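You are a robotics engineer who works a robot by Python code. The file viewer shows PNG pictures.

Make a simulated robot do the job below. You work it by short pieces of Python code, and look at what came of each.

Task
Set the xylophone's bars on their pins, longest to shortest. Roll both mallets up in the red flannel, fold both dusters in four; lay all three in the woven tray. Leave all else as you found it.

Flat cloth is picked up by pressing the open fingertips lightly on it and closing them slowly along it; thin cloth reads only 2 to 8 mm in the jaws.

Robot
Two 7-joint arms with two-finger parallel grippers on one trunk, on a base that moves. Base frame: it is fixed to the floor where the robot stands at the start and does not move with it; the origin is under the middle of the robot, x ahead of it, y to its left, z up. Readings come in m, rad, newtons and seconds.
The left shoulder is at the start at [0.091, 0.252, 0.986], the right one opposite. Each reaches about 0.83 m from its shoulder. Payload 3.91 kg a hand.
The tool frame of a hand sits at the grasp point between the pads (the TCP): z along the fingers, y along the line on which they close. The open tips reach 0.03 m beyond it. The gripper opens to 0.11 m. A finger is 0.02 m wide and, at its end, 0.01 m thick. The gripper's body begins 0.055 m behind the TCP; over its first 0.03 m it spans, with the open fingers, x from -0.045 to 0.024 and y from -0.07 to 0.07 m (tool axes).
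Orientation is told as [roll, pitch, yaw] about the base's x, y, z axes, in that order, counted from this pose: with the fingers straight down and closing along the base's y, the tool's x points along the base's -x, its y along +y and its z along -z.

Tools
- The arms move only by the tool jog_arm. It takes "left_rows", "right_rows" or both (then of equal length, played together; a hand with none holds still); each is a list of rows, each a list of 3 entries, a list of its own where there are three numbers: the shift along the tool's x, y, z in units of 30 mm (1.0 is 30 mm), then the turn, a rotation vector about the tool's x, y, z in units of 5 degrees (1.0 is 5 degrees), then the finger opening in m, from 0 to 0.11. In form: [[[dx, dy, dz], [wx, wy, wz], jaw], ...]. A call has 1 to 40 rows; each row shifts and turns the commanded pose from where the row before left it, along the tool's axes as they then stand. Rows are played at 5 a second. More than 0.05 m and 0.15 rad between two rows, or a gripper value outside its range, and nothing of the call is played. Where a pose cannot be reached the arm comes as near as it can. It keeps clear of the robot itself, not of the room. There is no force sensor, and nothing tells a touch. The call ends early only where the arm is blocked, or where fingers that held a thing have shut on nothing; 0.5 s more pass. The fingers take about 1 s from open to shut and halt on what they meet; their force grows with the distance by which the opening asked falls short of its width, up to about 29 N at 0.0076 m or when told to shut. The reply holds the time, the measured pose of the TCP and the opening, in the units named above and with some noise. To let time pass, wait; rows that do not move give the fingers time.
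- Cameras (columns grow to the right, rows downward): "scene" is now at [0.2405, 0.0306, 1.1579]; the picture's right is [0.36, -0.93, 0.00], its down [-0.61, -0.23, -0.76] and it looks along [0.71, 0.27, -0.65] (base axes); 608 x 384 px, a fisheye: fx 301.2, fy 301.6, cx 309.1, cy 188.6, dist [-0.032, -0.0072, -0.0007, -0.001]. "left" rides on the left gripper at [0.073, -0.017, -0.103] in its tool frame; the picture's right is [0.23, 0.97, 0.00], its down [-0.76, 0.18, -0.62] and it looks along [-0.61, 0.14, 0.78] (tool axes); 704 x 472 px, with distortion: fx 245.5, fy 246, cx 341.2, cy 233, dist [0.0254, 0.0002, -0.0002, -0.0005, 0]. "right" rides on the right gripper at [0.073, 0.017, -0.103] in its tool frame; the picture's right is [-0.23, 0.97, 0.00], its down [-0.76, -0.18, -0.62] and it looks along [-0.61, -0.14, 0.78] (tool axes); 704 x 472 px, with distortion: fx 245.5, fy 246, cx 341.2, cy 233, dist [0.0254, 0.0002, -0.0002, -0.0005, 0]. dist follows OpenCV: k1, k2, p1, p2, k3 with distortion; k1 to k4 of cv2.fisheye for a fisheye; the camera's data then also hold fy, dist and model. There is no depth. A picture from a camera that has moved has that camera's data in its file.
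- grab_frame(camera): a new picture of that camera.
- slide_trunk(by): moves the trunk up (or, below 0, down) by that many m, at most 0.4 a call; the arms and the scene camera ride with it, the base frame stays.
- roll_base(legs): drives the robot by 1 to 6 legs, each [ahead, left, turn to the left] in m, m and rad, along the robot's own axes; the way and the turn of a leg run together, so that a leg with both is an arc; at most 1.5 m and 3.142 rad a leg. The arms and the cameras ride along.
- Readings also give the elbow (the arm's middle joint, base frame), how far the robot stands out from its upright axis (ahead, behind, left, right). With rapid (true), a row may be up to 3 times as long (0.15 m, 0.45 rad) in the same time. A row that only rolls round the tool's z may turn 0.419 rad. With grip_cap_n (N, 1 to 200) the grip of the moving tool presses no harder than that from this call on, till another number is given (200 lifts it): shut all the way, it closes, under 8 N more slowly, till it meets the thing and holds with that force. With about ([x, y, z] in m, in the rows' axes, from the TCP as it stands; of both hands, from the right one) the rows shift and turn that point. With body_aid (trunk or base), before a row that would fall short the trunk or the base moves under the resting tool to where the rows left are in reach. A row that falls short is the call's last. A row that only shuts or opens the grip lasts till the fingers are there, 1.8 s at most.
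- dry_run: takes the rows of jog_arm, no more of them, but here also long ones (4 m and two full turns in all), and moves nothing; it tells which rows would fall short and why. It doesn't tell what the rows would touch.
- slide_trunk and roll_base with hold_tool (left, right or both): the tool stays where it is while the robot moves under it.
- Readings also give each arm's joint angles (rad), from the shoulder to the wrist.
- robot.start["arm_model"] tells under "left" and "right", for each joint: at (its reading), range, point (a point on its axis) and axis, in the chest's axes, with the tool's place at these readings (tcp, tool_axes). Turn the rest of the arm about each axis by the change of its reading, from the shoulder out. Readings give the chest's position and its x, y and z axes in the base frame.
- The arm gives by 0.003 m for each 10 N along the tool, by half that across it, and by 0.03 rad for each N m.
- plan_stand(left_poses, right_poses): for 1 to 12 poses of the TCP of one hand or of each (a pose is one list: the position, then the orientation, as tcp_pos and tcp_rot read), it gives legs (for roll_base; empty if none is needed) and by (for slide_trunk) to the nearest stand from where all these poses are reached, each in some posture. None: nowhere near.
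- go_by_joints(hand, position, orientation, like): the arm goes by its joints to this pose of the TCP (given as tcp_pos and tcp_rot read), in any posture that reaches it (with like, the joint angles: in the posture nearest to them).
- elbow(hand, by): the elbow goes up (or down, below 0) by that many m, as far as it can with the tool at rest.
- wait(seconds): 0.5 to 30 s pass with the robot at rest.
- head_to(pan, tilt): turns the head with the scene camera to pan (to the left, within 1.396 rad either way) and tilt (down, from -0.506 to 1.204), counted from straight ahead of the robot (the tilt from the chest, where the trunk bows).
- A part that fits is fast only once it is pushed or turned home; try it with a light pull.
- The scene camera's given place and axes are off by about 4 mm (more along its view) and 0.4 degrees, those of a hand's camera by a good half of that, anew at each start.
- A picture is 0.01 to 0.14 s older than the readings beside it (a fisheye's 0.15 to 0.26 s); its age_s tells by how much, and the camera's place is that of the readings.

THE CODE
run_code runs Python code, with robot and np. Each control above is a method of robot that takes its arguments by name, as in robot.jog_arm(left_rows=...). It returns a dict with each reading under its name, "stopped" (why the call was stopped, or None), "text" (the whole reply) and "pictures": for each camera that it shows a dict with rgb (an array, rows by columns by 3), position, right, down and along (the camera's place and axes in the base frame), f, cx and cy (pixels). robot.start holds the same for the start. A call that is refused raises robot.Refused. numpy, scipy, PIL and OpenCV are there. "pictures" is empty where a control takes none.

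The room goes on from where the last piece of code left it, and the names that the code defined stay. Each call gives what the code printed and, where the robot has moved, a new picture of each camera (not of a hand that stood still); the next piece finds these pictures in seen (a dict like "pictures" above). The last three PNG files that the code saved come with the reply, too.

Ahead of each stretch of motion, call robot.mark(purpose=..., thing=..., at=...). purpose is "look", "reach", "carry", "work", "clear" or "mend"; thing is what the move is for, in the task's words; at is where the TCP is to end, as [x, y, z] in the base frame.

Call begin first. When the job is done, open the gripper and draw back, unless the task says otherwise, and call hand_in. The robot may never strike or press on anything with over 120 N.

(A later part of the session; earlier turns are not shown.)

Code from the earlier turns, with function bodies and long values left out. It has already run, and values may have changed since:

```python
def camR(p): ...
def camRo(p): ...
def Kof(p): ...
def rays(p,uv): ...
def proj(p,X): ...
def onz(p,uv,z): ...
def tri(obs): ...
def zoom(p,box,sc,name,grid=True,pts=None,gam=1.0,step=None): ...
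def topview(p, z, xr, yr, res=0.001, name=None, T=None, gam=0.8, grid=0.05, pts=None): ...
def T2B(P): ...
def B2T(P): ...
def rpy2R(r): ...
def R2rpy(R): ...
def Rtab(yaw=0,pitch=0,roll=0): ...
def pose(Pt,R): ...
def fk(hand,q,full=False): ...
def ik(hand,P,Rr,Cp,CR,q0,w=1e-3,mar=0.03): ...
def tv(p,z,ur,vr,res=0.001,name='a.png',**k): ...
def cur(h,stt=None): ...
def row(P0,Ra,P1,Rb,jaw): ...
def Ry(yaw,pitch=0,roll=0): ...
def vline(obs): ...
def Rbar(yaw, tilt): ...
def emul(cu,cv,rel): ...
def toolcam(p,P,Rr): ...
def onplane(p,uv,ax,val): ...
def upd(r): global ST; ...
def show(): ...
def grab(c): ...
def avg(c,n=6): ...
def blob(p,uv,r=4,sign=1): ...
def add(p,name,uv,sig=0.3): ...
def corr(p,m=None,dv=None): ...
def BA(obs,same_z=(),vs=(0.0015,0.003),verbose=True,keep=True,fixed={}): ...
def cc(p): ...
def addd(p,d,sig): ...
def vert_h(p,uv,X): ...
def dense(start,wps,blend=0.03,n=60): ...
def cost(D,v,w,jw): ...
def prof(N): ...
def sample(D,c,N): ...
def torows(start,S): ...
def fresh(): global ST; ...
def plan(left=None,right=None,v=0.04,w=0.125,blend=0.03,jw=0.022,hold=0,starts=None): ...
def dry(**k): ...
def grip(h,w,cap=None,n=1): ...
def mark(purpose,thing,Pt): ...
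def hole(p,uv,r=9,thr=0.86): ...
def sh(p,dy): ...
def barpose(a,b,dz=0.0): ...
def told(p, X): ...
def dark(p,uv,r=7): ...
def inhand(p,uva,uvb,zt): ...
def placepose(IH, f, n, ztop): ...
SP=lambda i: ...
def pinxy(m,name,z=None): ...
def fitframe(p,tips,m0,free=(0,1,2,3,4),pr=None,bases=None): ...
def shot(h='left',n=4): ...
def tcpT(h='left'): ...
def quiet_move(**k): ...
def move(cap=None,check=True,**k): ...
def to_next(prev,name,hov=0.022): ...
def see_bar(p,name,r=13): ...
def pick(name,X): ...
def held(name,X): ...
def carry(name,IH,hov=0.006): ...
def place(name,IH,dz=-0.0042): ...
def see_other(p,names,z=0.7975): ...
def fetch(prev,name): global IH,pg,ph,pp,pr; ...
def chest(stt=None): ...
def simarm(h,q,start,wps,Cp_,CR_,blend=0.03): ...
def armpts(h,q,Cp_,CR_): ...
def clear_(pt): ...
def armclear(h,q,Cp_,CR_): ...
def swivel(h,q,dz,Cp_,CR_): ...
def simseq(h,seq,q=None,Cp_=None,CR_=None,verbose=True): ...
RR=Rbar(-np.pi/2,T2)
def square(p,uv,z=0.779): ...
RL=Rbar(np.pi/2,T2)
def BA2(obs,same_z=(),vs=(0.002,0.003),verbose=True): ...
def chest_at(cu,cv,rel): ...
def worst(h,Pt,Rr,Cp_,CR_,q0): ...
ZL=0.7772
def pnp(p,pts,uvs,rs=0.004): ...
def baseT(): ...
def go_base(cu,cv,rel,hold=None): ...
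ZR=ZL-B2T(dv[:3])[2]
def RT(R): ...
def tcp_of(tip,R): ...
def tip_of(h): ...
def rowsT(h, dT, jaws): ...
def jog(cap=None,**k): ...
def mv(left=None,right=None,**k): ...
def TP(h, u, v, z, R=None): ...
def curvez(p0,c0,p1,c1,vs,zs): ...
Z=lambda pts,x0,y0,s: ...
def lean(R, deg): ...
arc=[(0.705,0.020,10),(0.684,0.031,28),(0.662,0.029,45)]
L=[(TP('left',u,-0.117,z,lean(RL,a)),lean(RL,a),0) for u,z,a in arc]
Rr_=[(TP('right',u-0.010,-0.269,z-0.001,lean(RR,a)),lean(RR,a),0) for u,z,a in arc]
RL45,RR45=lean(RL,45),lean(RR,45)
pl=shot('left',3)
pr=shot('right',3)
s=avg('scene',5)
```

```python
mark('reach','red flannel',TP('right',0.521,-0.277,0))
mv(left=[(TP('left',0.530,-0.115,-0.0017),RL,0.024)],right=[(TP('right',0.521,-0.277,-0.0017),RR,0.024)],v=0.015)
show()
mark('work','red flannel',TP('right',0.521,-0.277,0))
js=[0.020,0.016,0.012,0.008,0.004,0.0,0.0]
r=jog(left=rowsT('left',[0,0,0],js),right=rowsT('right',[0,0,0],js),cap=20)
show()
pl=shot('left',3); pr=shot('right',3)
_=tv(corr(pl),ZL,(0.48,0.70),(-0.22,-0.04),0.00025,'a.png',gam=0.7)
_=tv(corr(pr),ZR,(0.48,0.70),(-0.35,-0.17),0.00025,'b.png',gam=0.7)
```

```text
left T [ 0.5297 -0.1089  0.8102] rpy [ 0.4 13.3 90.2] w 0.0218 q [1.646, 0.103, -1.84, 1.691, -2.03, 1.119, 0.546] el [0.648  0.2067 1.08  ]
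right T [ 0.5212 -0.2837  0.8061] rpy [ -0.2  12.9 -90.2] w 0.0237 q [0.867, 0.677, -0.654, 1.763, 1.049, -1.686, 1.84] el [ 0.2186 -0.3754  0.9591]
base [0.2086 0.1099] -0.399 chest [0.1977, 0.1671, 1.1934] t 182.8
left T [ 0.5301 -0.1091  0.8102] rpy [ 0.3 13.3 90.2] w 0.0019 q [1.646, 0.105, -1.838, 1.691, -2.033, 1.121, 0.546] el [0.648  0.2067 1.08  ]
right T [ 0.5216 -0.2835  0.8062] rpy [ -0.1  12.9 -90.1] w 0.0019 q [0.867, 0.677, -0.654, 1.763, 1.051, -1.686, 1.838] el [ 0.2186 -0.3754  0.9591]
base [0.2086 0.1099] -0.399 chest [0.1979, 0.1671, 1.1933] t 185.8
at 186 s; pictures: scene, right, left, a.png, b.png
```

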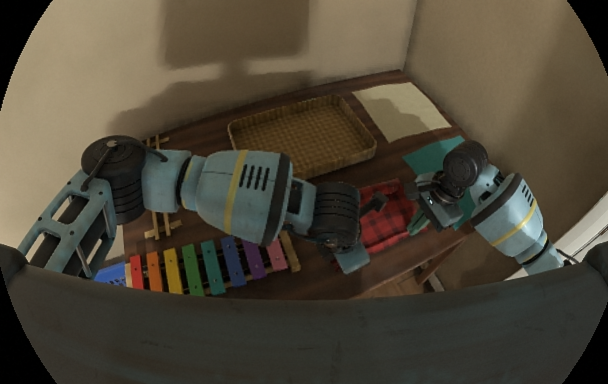

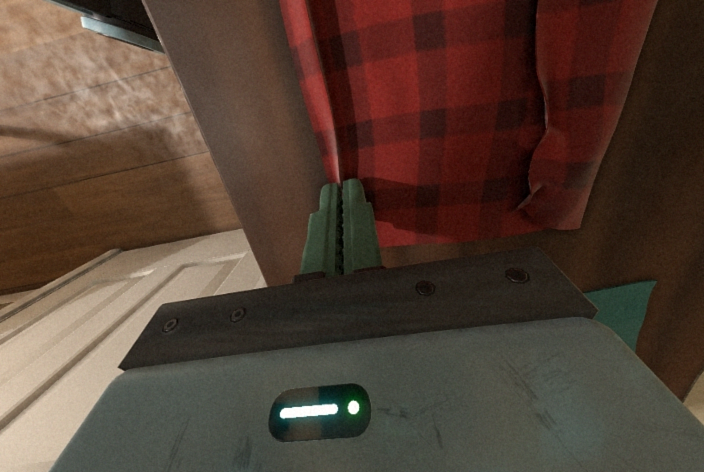

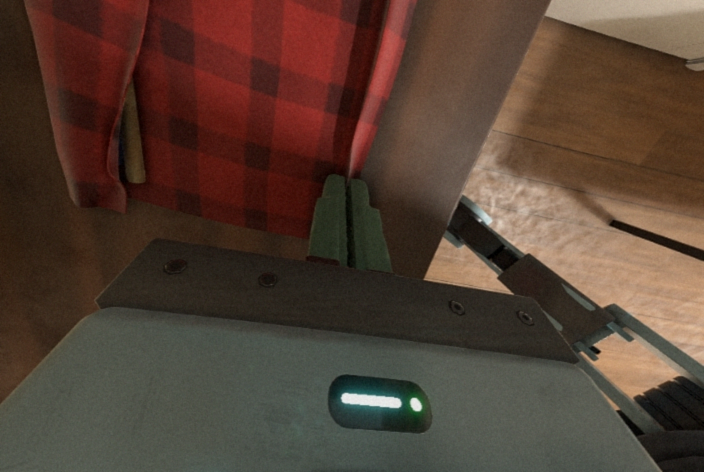

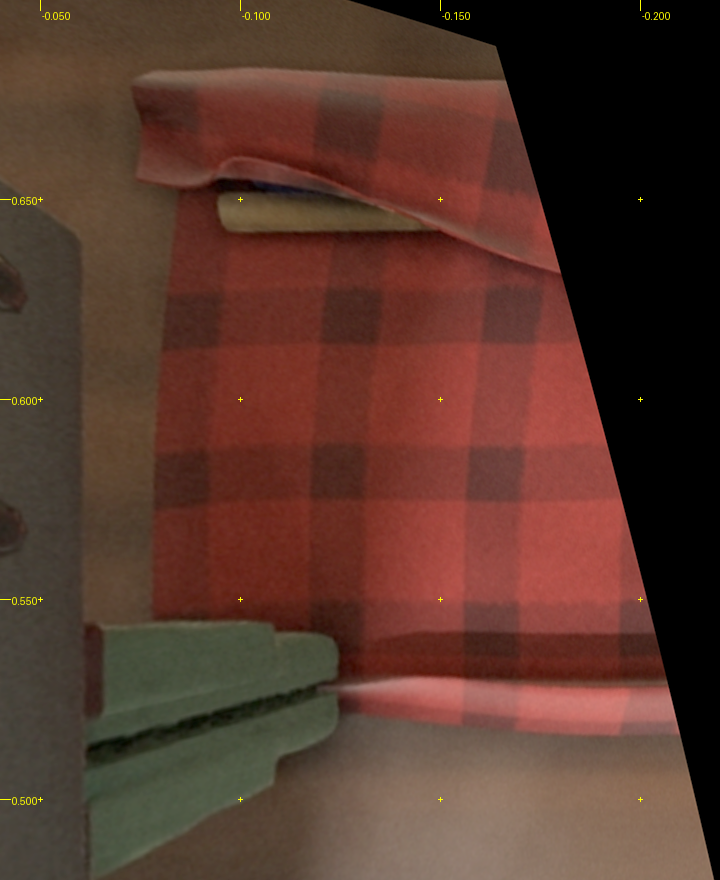

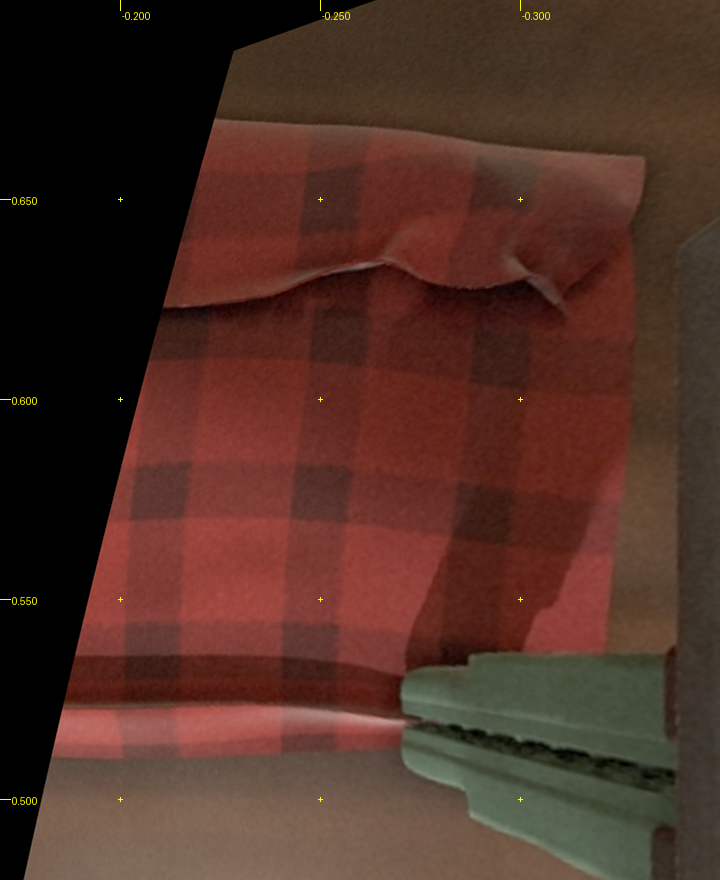

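```python
arc=[(0.498,0.014),(0.525,0.056),(0.58,0.086),(0.635,0.086),(0.672,0.060)]
mark('work','red flannel',TP('right',0.663,-0.277,0.06))
mv(left=[(TP('left',u,-0.1145,z),RL,0) for u,z in arc],right=[(TP('right',u-0.009,-0.2775,z+0.002),RR,0) for u,z in arc],v=0.018,blend=0.015)
show()
pl=shot('left',3); pr=shot('right',3)
zoom(pl,(240,0,520,260),3.5,'a.png',gam=0.65); zoom(pr,(180,0,460,260),3.5,'b.png',gam=0.65)
s=avg('scene',5); zoom(s,(290,150,430,260),7,'c.png',gam=0.75)
```

```text
left T [ 0.6719 -0.1079  0.8698] rpy [ 0.2 13.1 90.2] w 0.0019 q [1.749, 0.215, -1.703, 1.442, -1.759, 1.148, 0.098] el [0.6691 0.2369 1.1189]
right T [ 0.6632 -0.2842  0.8659] rpy [ -0.2  13.3 -90.1] w 0.0019 q [1.316, 0.414, -0.838, 1.229, 1.112, -1.703, 1.745] el [ 0.3572 -0.3472  1.019 ]
base [0.2086 0.1099] -0.399 chest [0.198, 0.1666, 1.1943] t 189.5
at 190 s; pictures: scene, right, left, a.png, b.png, c.png
```

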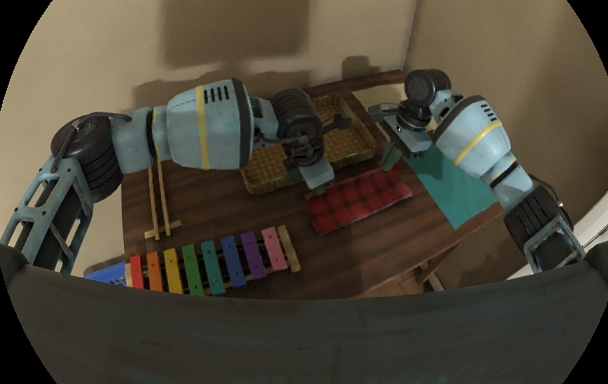

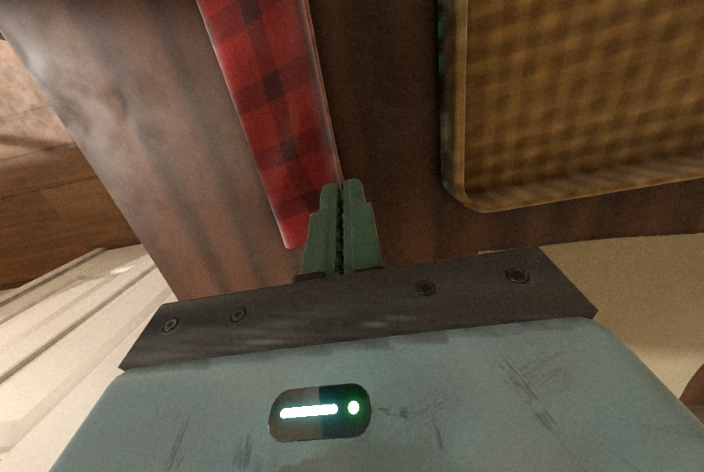

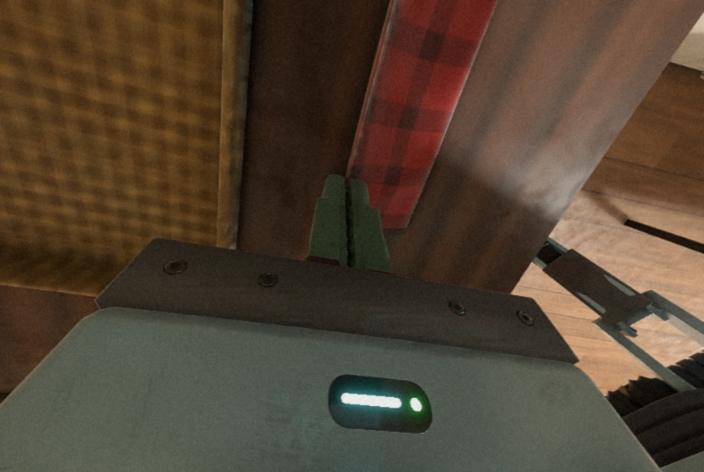

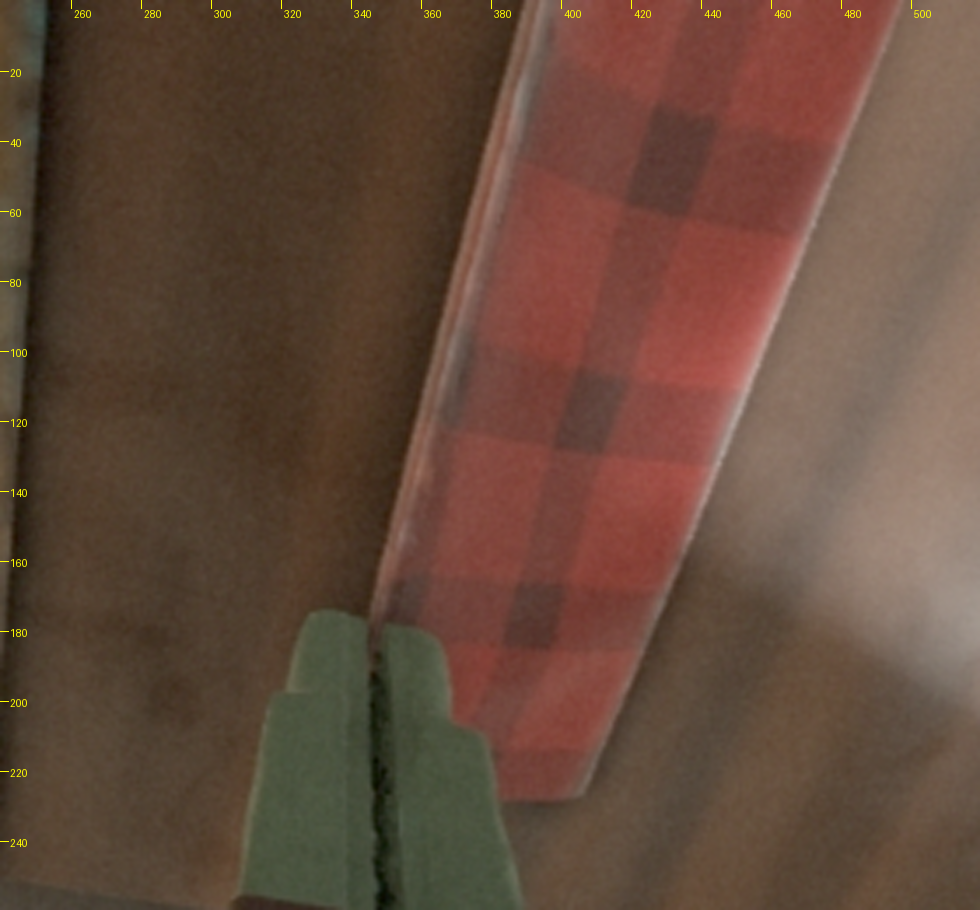

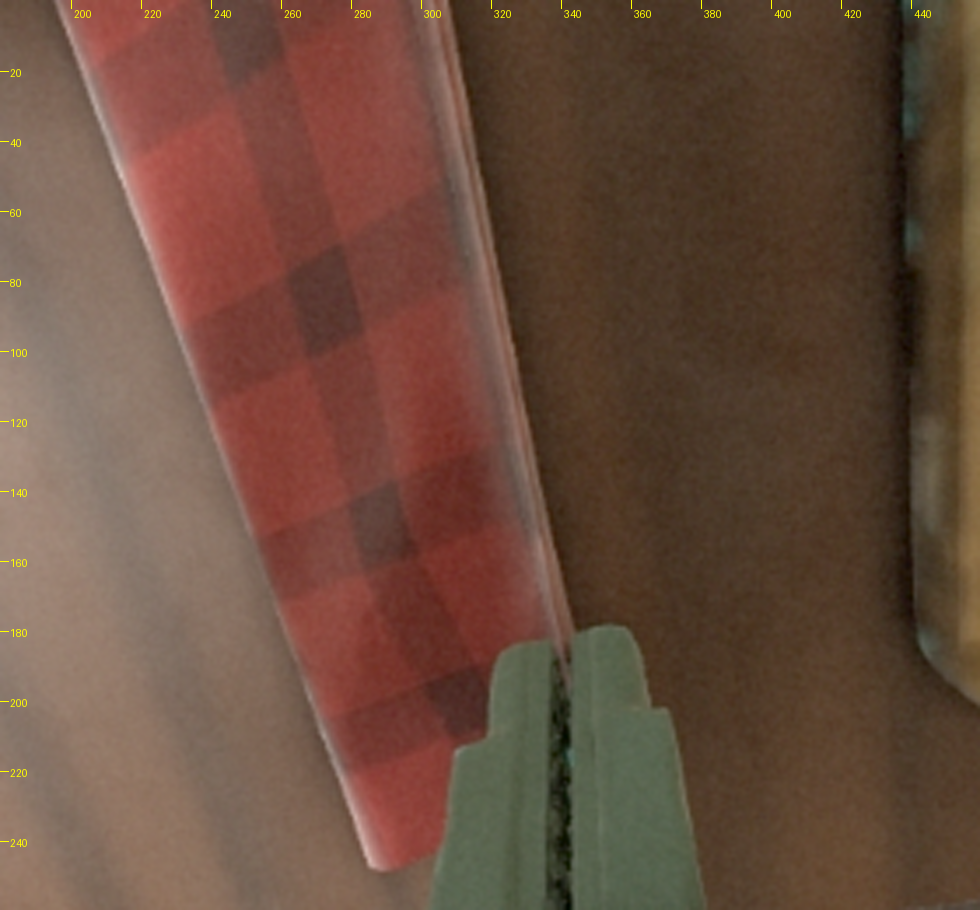

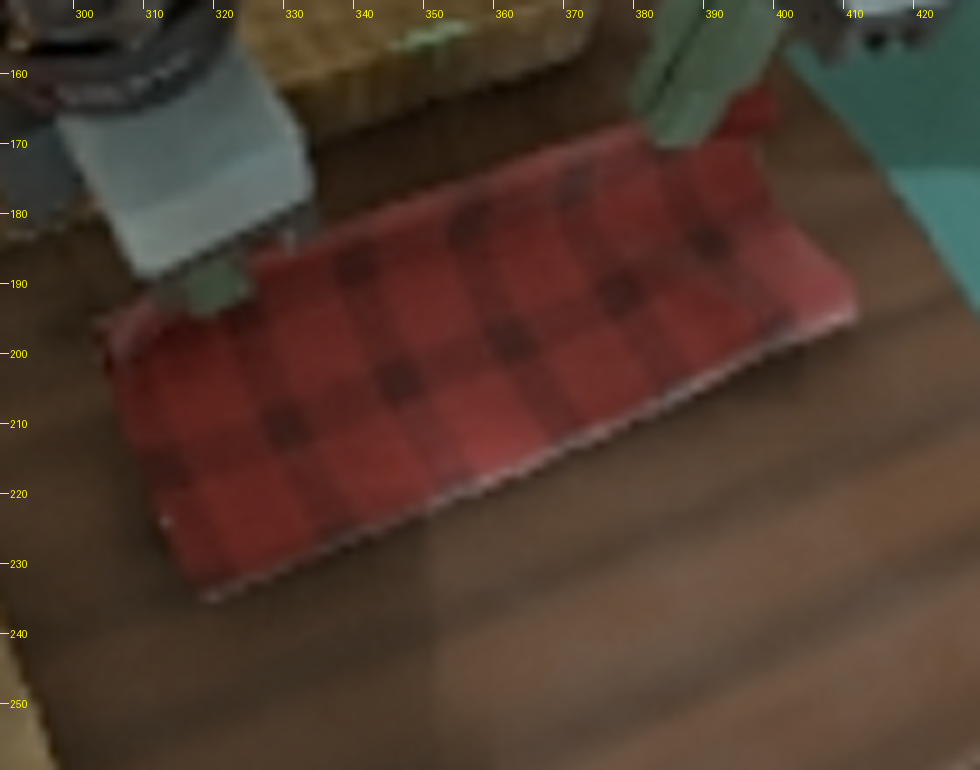

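```python
print(B2T(onz(corr(pl),[(433,158),(470,66),(408,224)],ZL+0.01)).round(4),B2T(onz(corr(pr),[(254,156),(217,48),(285,246)],ZR+0.01)).round(4))
arc=[(0.692,0.036),(0.695,0.006)]
mark('work','red flannel',TP('right',0.686,-0.277,0.006))
mv(left=[(TP('left',u,-0.1145,z),RL,0) for u,z in arc],right=[(TP('right',u-0.011,-0.2775,z),RR,0) for u,z in arc],v=0.014,blend=0.012)
show()
pl=shot('left',3); pr=shot('right',3)
_=tv(corr(pl),ZL+0.012,(0.57,0.74),(-0.22,-0.04),0.0002,'a.png',gam=0.7)
_=tv(corr(pr),ZR+0.012,(0.57,0.74),(-0.35,-0.17),0.0002,'b.png',gam=0.7)
s=avg('scene',5); zoom(s,(290,150,430,260),7,'c.png',gam=0.75)
```

```text
[[ 0.6012 -0.1415  0.7872]
 [ 0.6    -0.2034  0.7872]
 [ 0.6012 -0.0831  0.7872]] [[ 0.5939 -0.2485  0.7807]
 [ 0.5957 -0.1784  0.7807]
 [ 0.5924 -0.3316  0.7807]]
left T [ 0.6951 -0.1082  0.8152] rpy [ 0.1 13.2 90.3] w 0.0019 q [1.66, 0.178, -1.726, 1.271, -1.777, 1.068, -0.023] el [0.659  0.2286 1.0891]
right T [ 0.6837 -0.2839  0.8096] rpy [ -0.1  12.9 -89.9] w 0.0019 q [1.311, 0.318, -0.869, 0.993, 1.051, -1.573, 1.621] el [ 0.3762 -0.3204  1.0111]
base [0.2086 0.1099] -0.399 chest [0.1982, 0.1666, 1.1942] t 191.3
at 191 s; pictures: scene, right, left, a.png, b.png, c.png
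```

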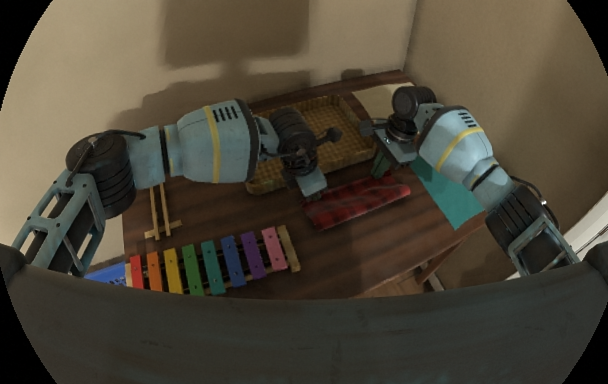

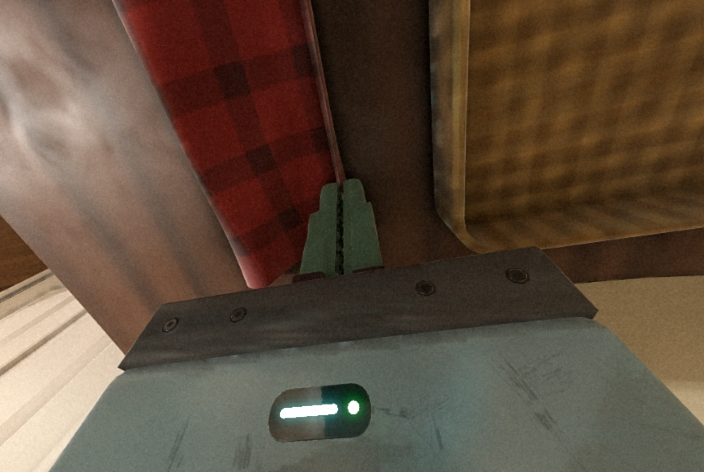

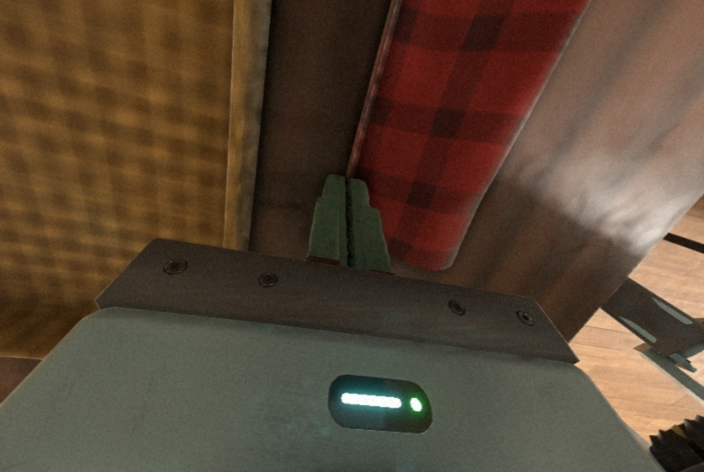

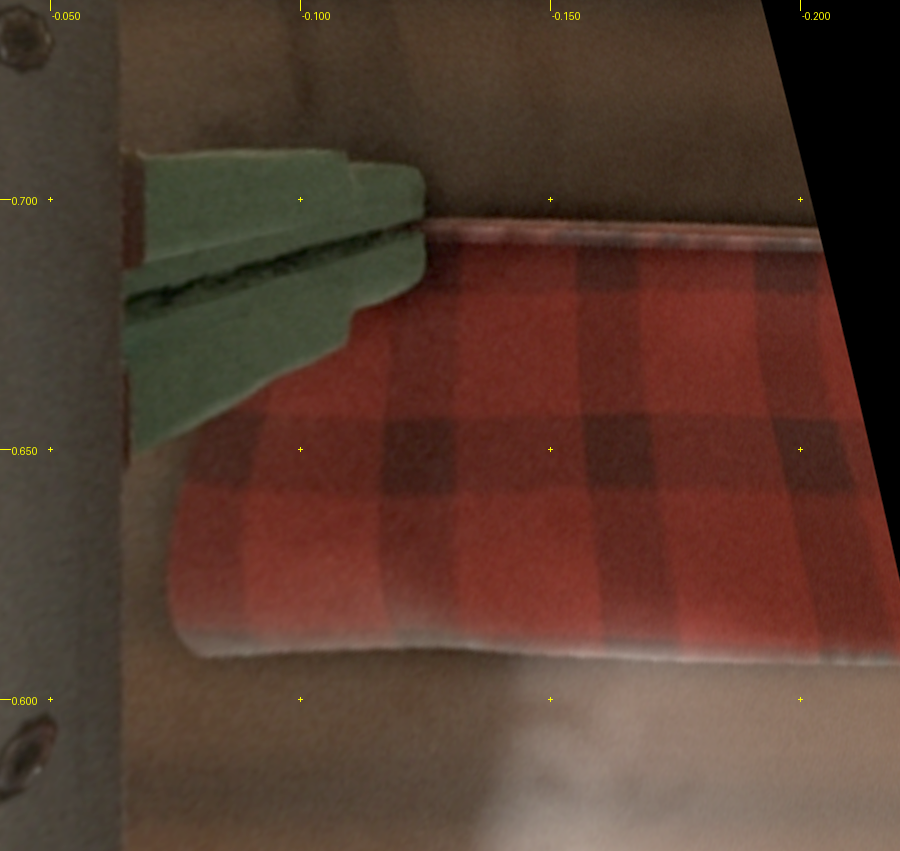

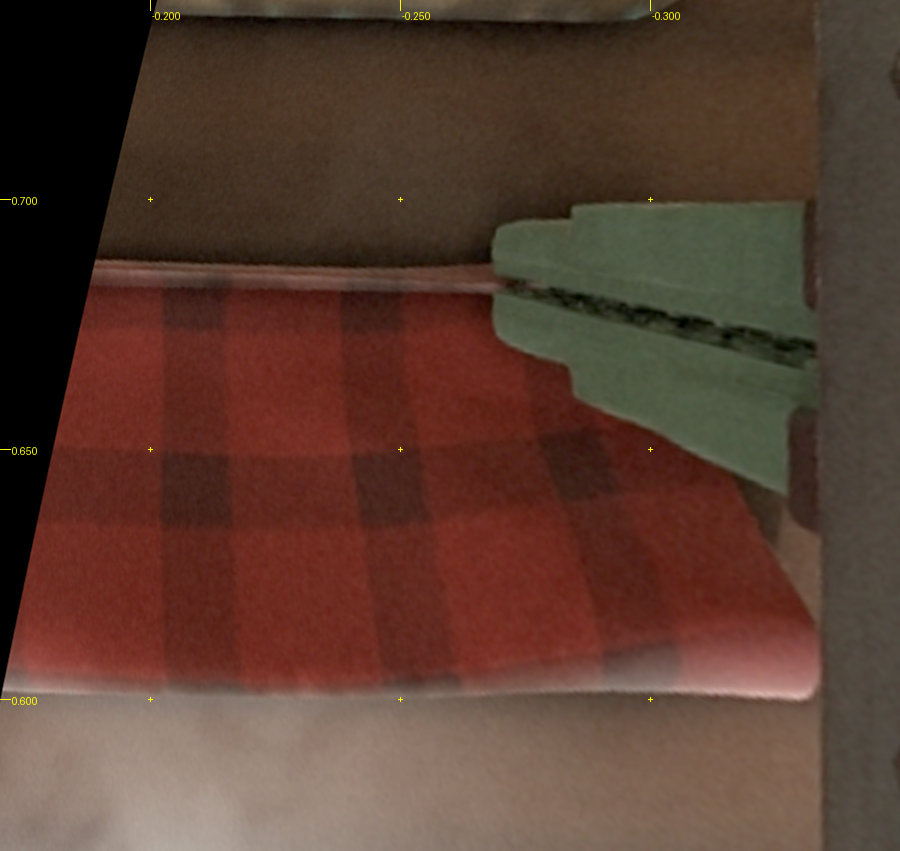

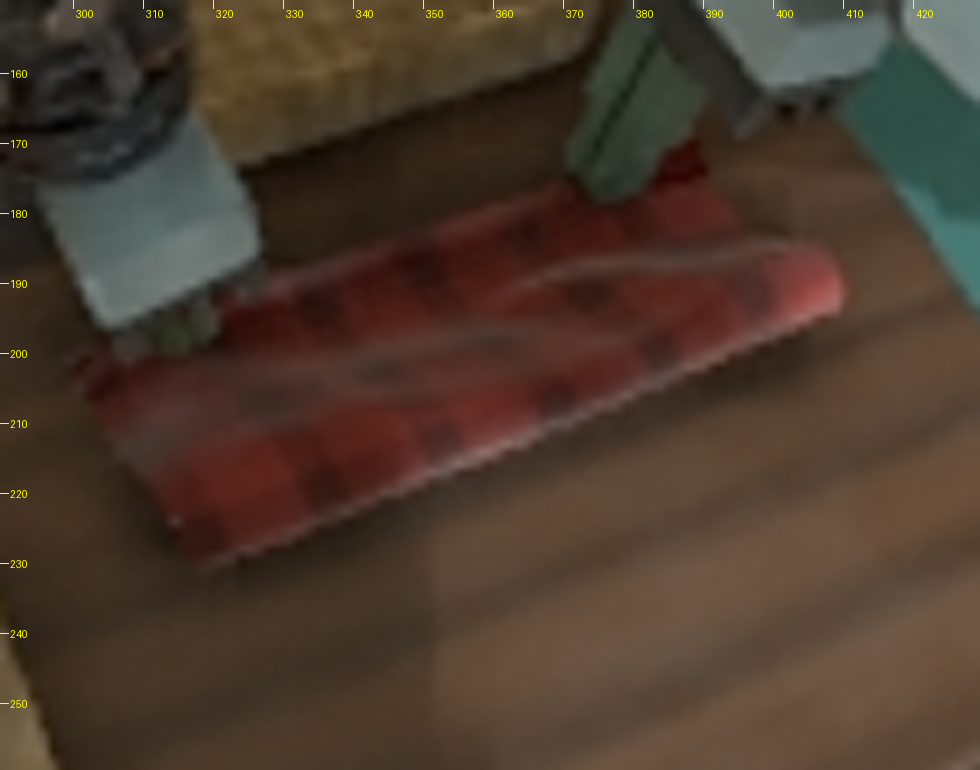

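```python
mark('clear','red flannel',TP('right',0.686,-0.2775,0.03))
mv(left=[(TP('left',0.698,-0.1145,0.006),RL,0.016)],right=[(TP('right',0.687,-0.2775,0.006),RR,0.016)],jw=0.008,hold=1)
mark('reach','flannel roll',TP('right',0.62,-0.287,0.04))
mv(left=[(TP('left',0.698,-0.1145,0.038),RL,0.022),(TP('left',0.630,-0.112,0.042),RL,0.058)],right=[(TP('right',0.687,-0.2775,0.038),RR,0.022),(TP('right',0.620,-0.288,0.042),RR,0.058)],v=0.022,blend=0.012)
show()
pl=shot('left',3); pr=shot('right',3)
_=tv(corr(pl),ZL+0.012,(0.57,0.74),(-0.22,-0.04),0.0002,'a.png',gam=0.7)
_=tv(corr(pr),ZR+0.012,(0.57,0.74),(-0.35,-0.17),0.0002,'b.png',gam=0.7)
s=avg('scene',5); zoom(s,(290,150,430,260),7,'c.png',gam=0.75)
```

```text
left T [ 0.6304 -0.1054  0.8514] rpy [ 0.4 13.2 90.4] w 0.0589 q [1.726, 0.206, -1.749, 1.55, -1.833, 1.122, 0.239] el [0.6674 0.2353 1.1101]
right T [ 0.6193 -0.2949  0.8457] rpy [ -0.3  12.9 -89.9] w 0.0582 q [1.211, 0.536, -0.833, 1.407, 1.133, -1.684, 1.778] el [ 0.3146 -0.3696  1.0029]
base [0.2086 0.1099] -0.399 chest [0.1983, 0.1666, 1.1941] t 199.5
at 200 s; pictures: scene, right, left, a.png, b.png, c.png
```

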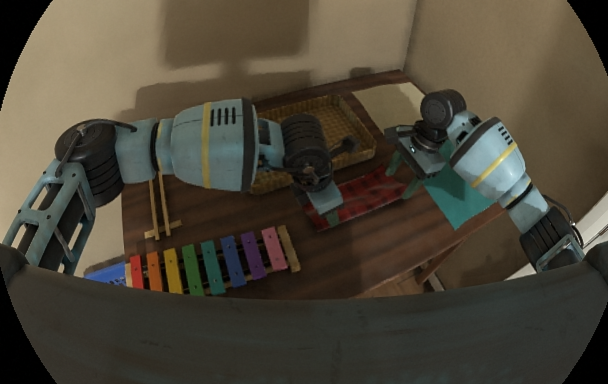

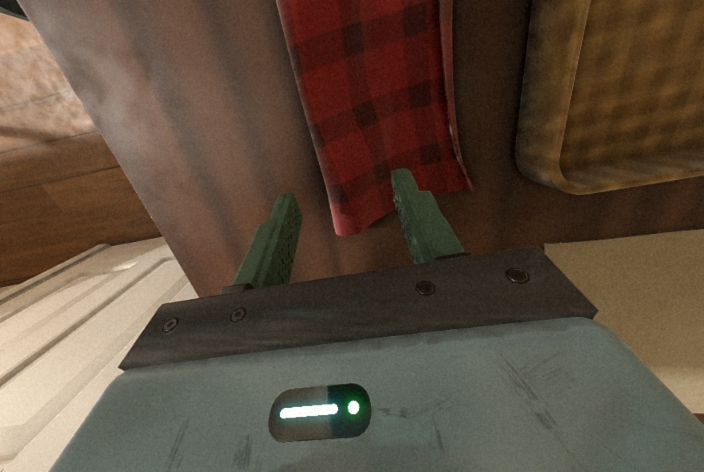

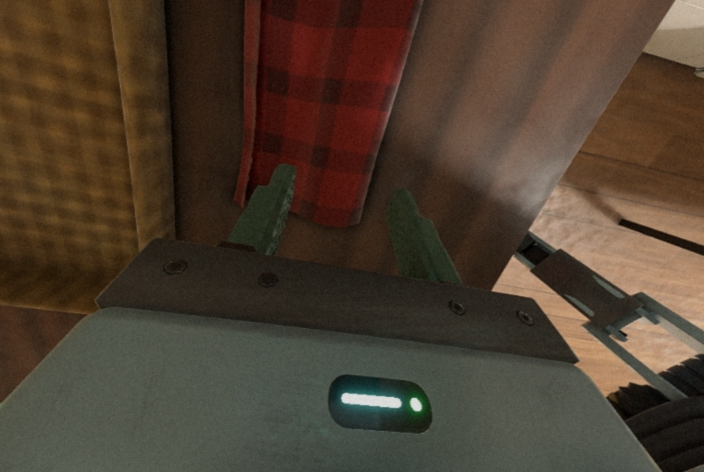

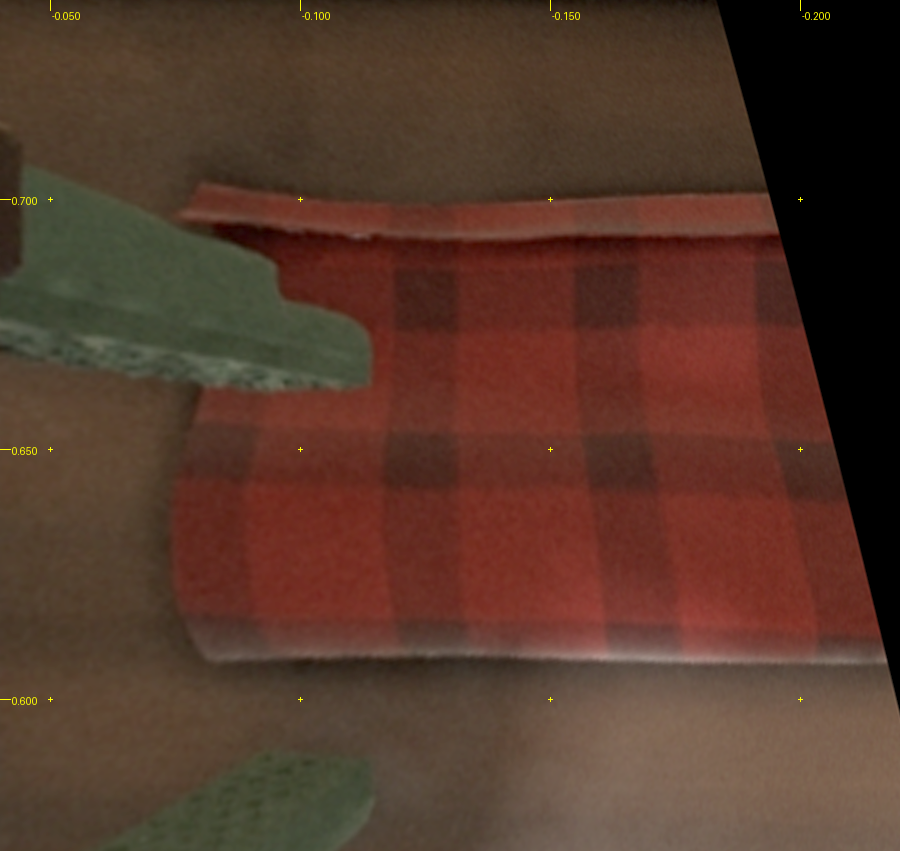

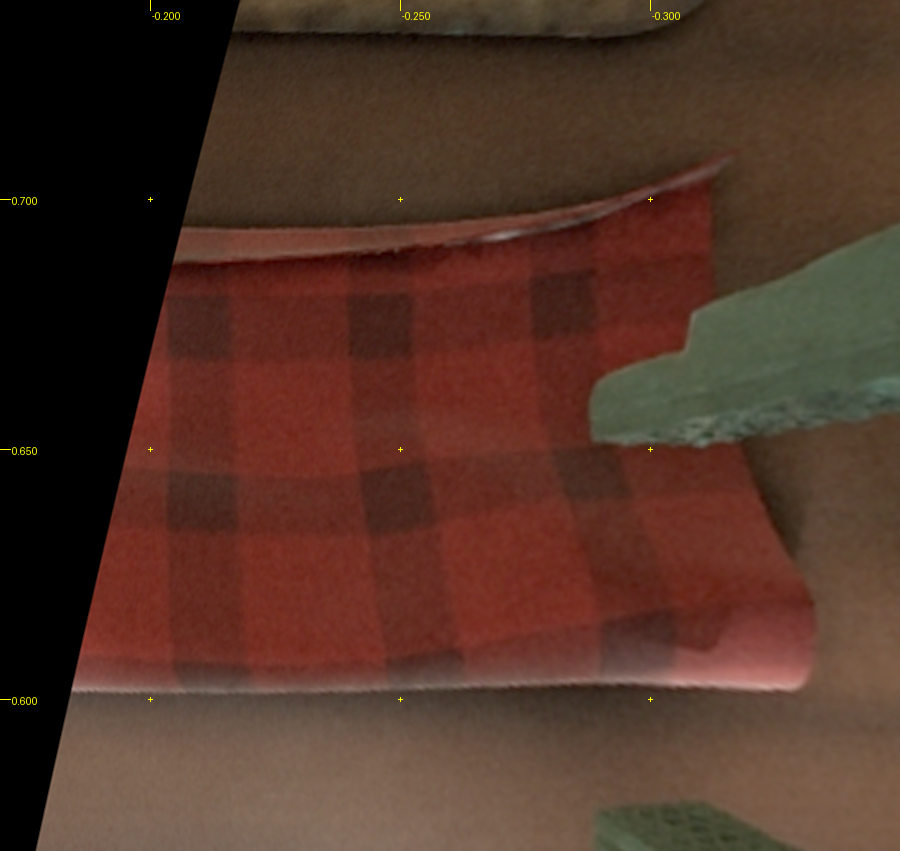

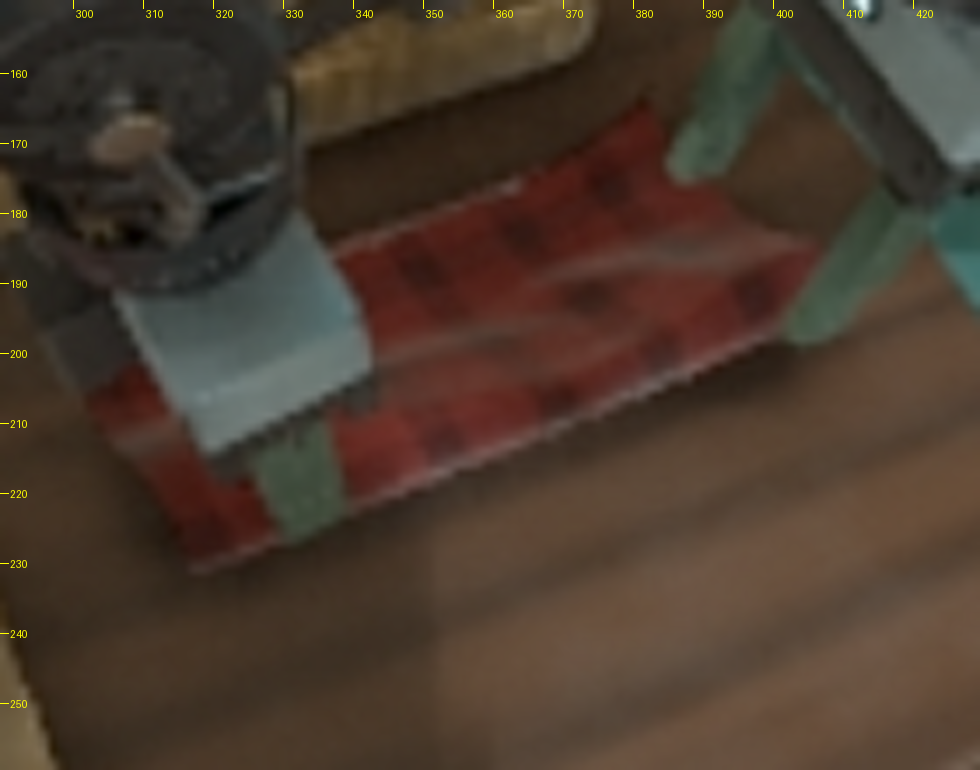

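```python
mark('reach','flannel roll',TP('right',0.620,-0.289,0.004))
mv(left=[(TP('left',0.628,-0.114,0.003),RL,0.052)],right=[(TP('right',0.620,-0.289,0.0045),RR,0.052)],v=0.016)
show()
mark('work','flannel roll',TP('right',0.620,-0.289,0.004))
r=jog(left=rowsT('left',[0,0,0],[0.0]),right=rowsT('right',[0,0,0],[0.0]),cap=7)
show()
pl=shot('left',3); pr=shot('right',3)
zoom(pl,(240,0,480,260),3.5,'a.png',gam=0.65); zoom(pr,(220,0,460,260),3.5,'b.png',gam=0.65)
```

```text
left T [ 0.6283 -0.1075  0.812 ] rpy [ 0.4 13.1 90.4] w 0.0528 q [1.66, 0.18, -1.778, 1.482, -1.88, 1.07, 0.22] el [0.6592 0.2294 1.0881]
right T [ 0.6201 -0.2962  0.808 ] rpy [ -0.4  12.9 -90. ] w 0.0522 q [1.173, 0.511, -0.848, 1.33, 1.096, -1.613, 1.726] el [ 0.3132 -0.3609  0.991 ]
base [0.2086 0.1099] -0.399 chest [0.1983, 0.1666, 1.1941] t 200.8
left T [ 0.6283 -0.1079  0.8123] rpy [ 0.5 13.2 90.4] w 0.0243 q [1.66, 0.18, -1.778, 1.48, -1.88, 1.07, 0.22] el [0.6592 0.2294 1.0881]
right T [ 0.62   -0.2954  0.8089] rpy [ -0.2  12.9 -90.2] w 0.0234 q [1.171, 0.513, -0.845, 1.337, 1.094, -1.611, 1.733] el [ 0.3125 -0.3605  0.9912]
base [0.2086 0.1099] -0.399 chest [0.1981, 0.1666, 1.1941] t 203.2
at 203 s; pictures: scene, right, left, a.png, b.png
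```

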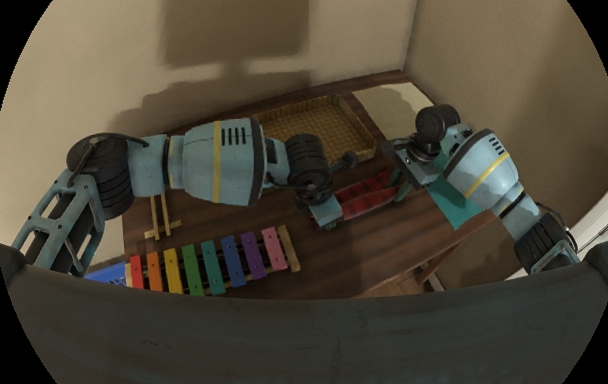

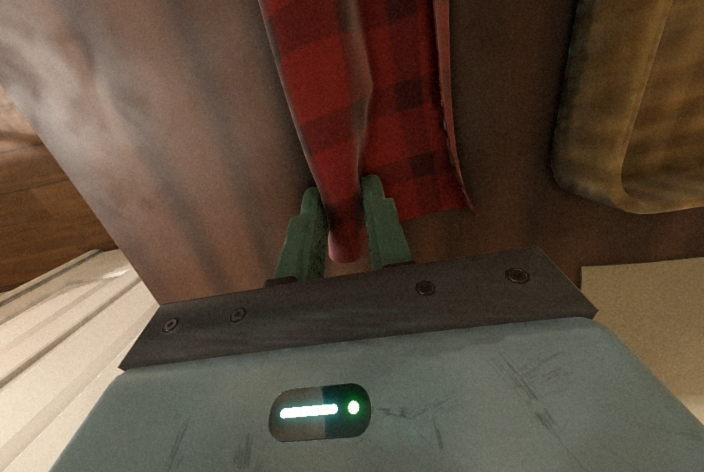

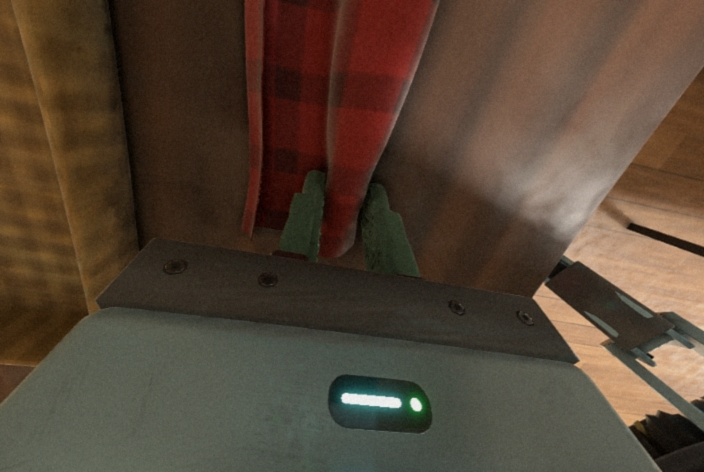

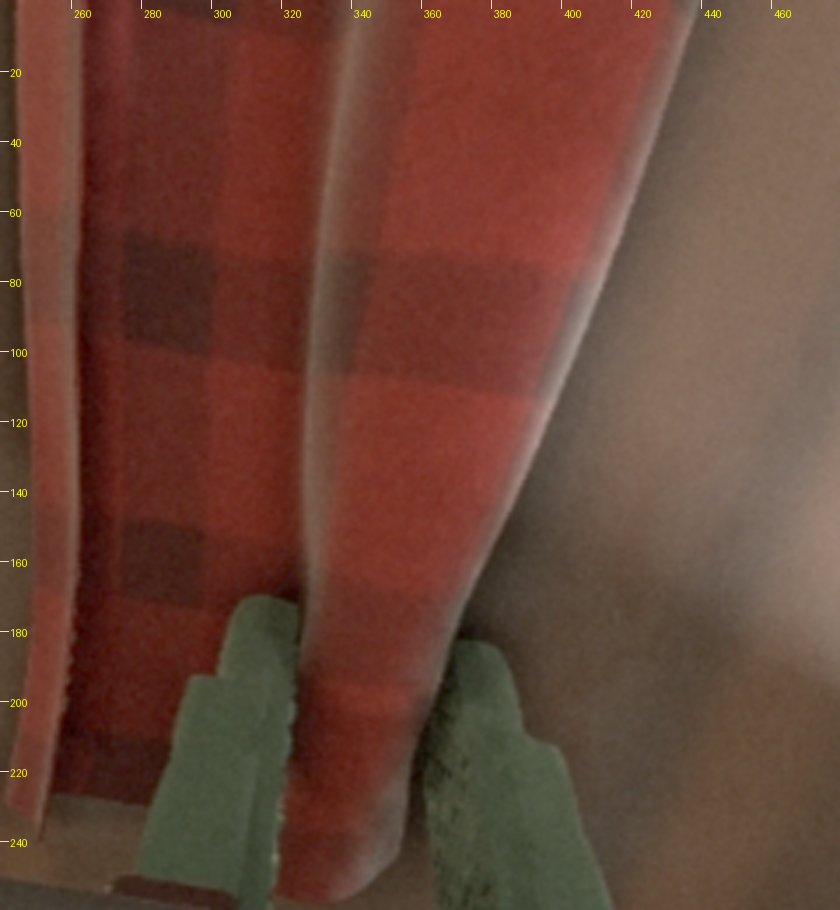

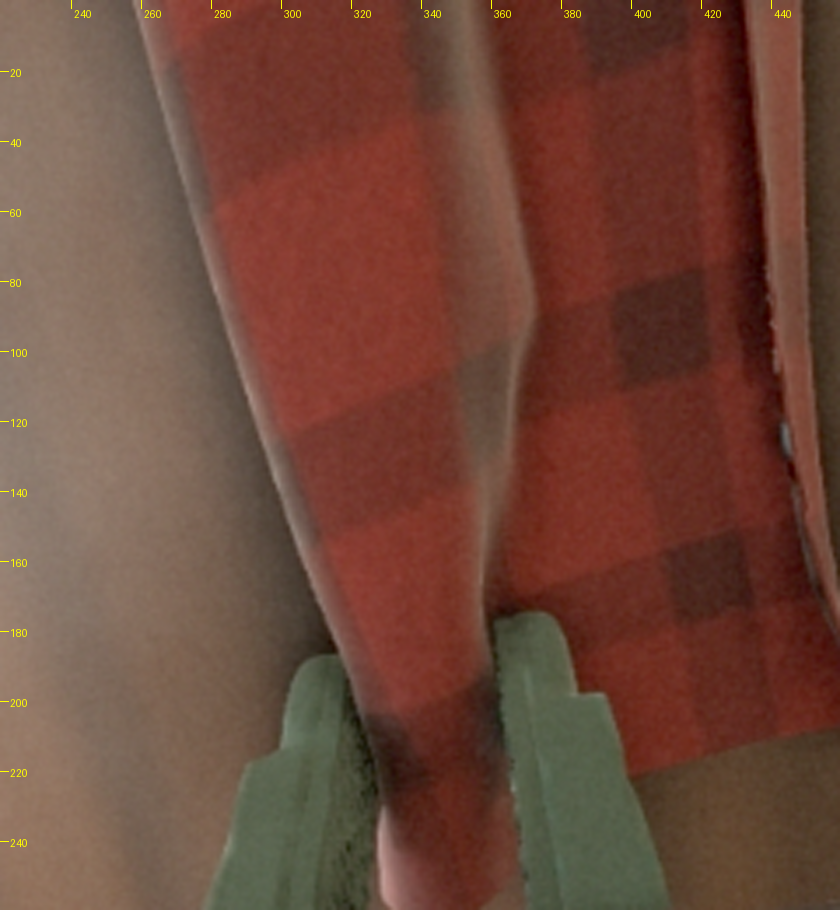

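```python
arc=[(0.618,0.035),(0.595,0.062)]
mark('work','flannel roll',TP('right',0.587,-0.289,0.063))
mv(left=[(TP('left',u,-0.114,z),RL,0) for u,z in arc],right=[(TP('right',u-0.008,-0.289,z+0.0015),RR,0) for u,z in arc],v=0.016,blend=0.015)
show()
pl=shot('left',3); pr=shot('right',3)
zoom(pl,(240,0,480,260),3.5,'a.png',gam=0.65); zoom(pr,(220,0,460,260),3.5,'b.png',gam=0.65)
s=avg('scene',5); zoom(s,(300,150,440,260),7,'c.png',gam=0.7)
```

```text
left T [ 0.5951 -0.1075  0.8718] rpy [ 0.  13.4 90.4] w 0.0221 q [1.745, 0.194, -1.731, 1.665, -1.869, 1.175, 0.367] el [0.667  0.2311 1.1168]
right T [ 0.5865 -0.2963  0.8677] rpy [ -0.2  12.8 -90.4] w 0.0224 q [1.157, 0.623, -0.778, 1.587, 1.166, -1.74, 1.855] el [ 0.2858 -0.3857  1.002 ]
base [0.2086 0.1099] -0.399 chest [0.1983, 0.1665, 1.1941] t 205.1
at 205 s; pictures: scene, right, left, a.png, b.png, c.png
```

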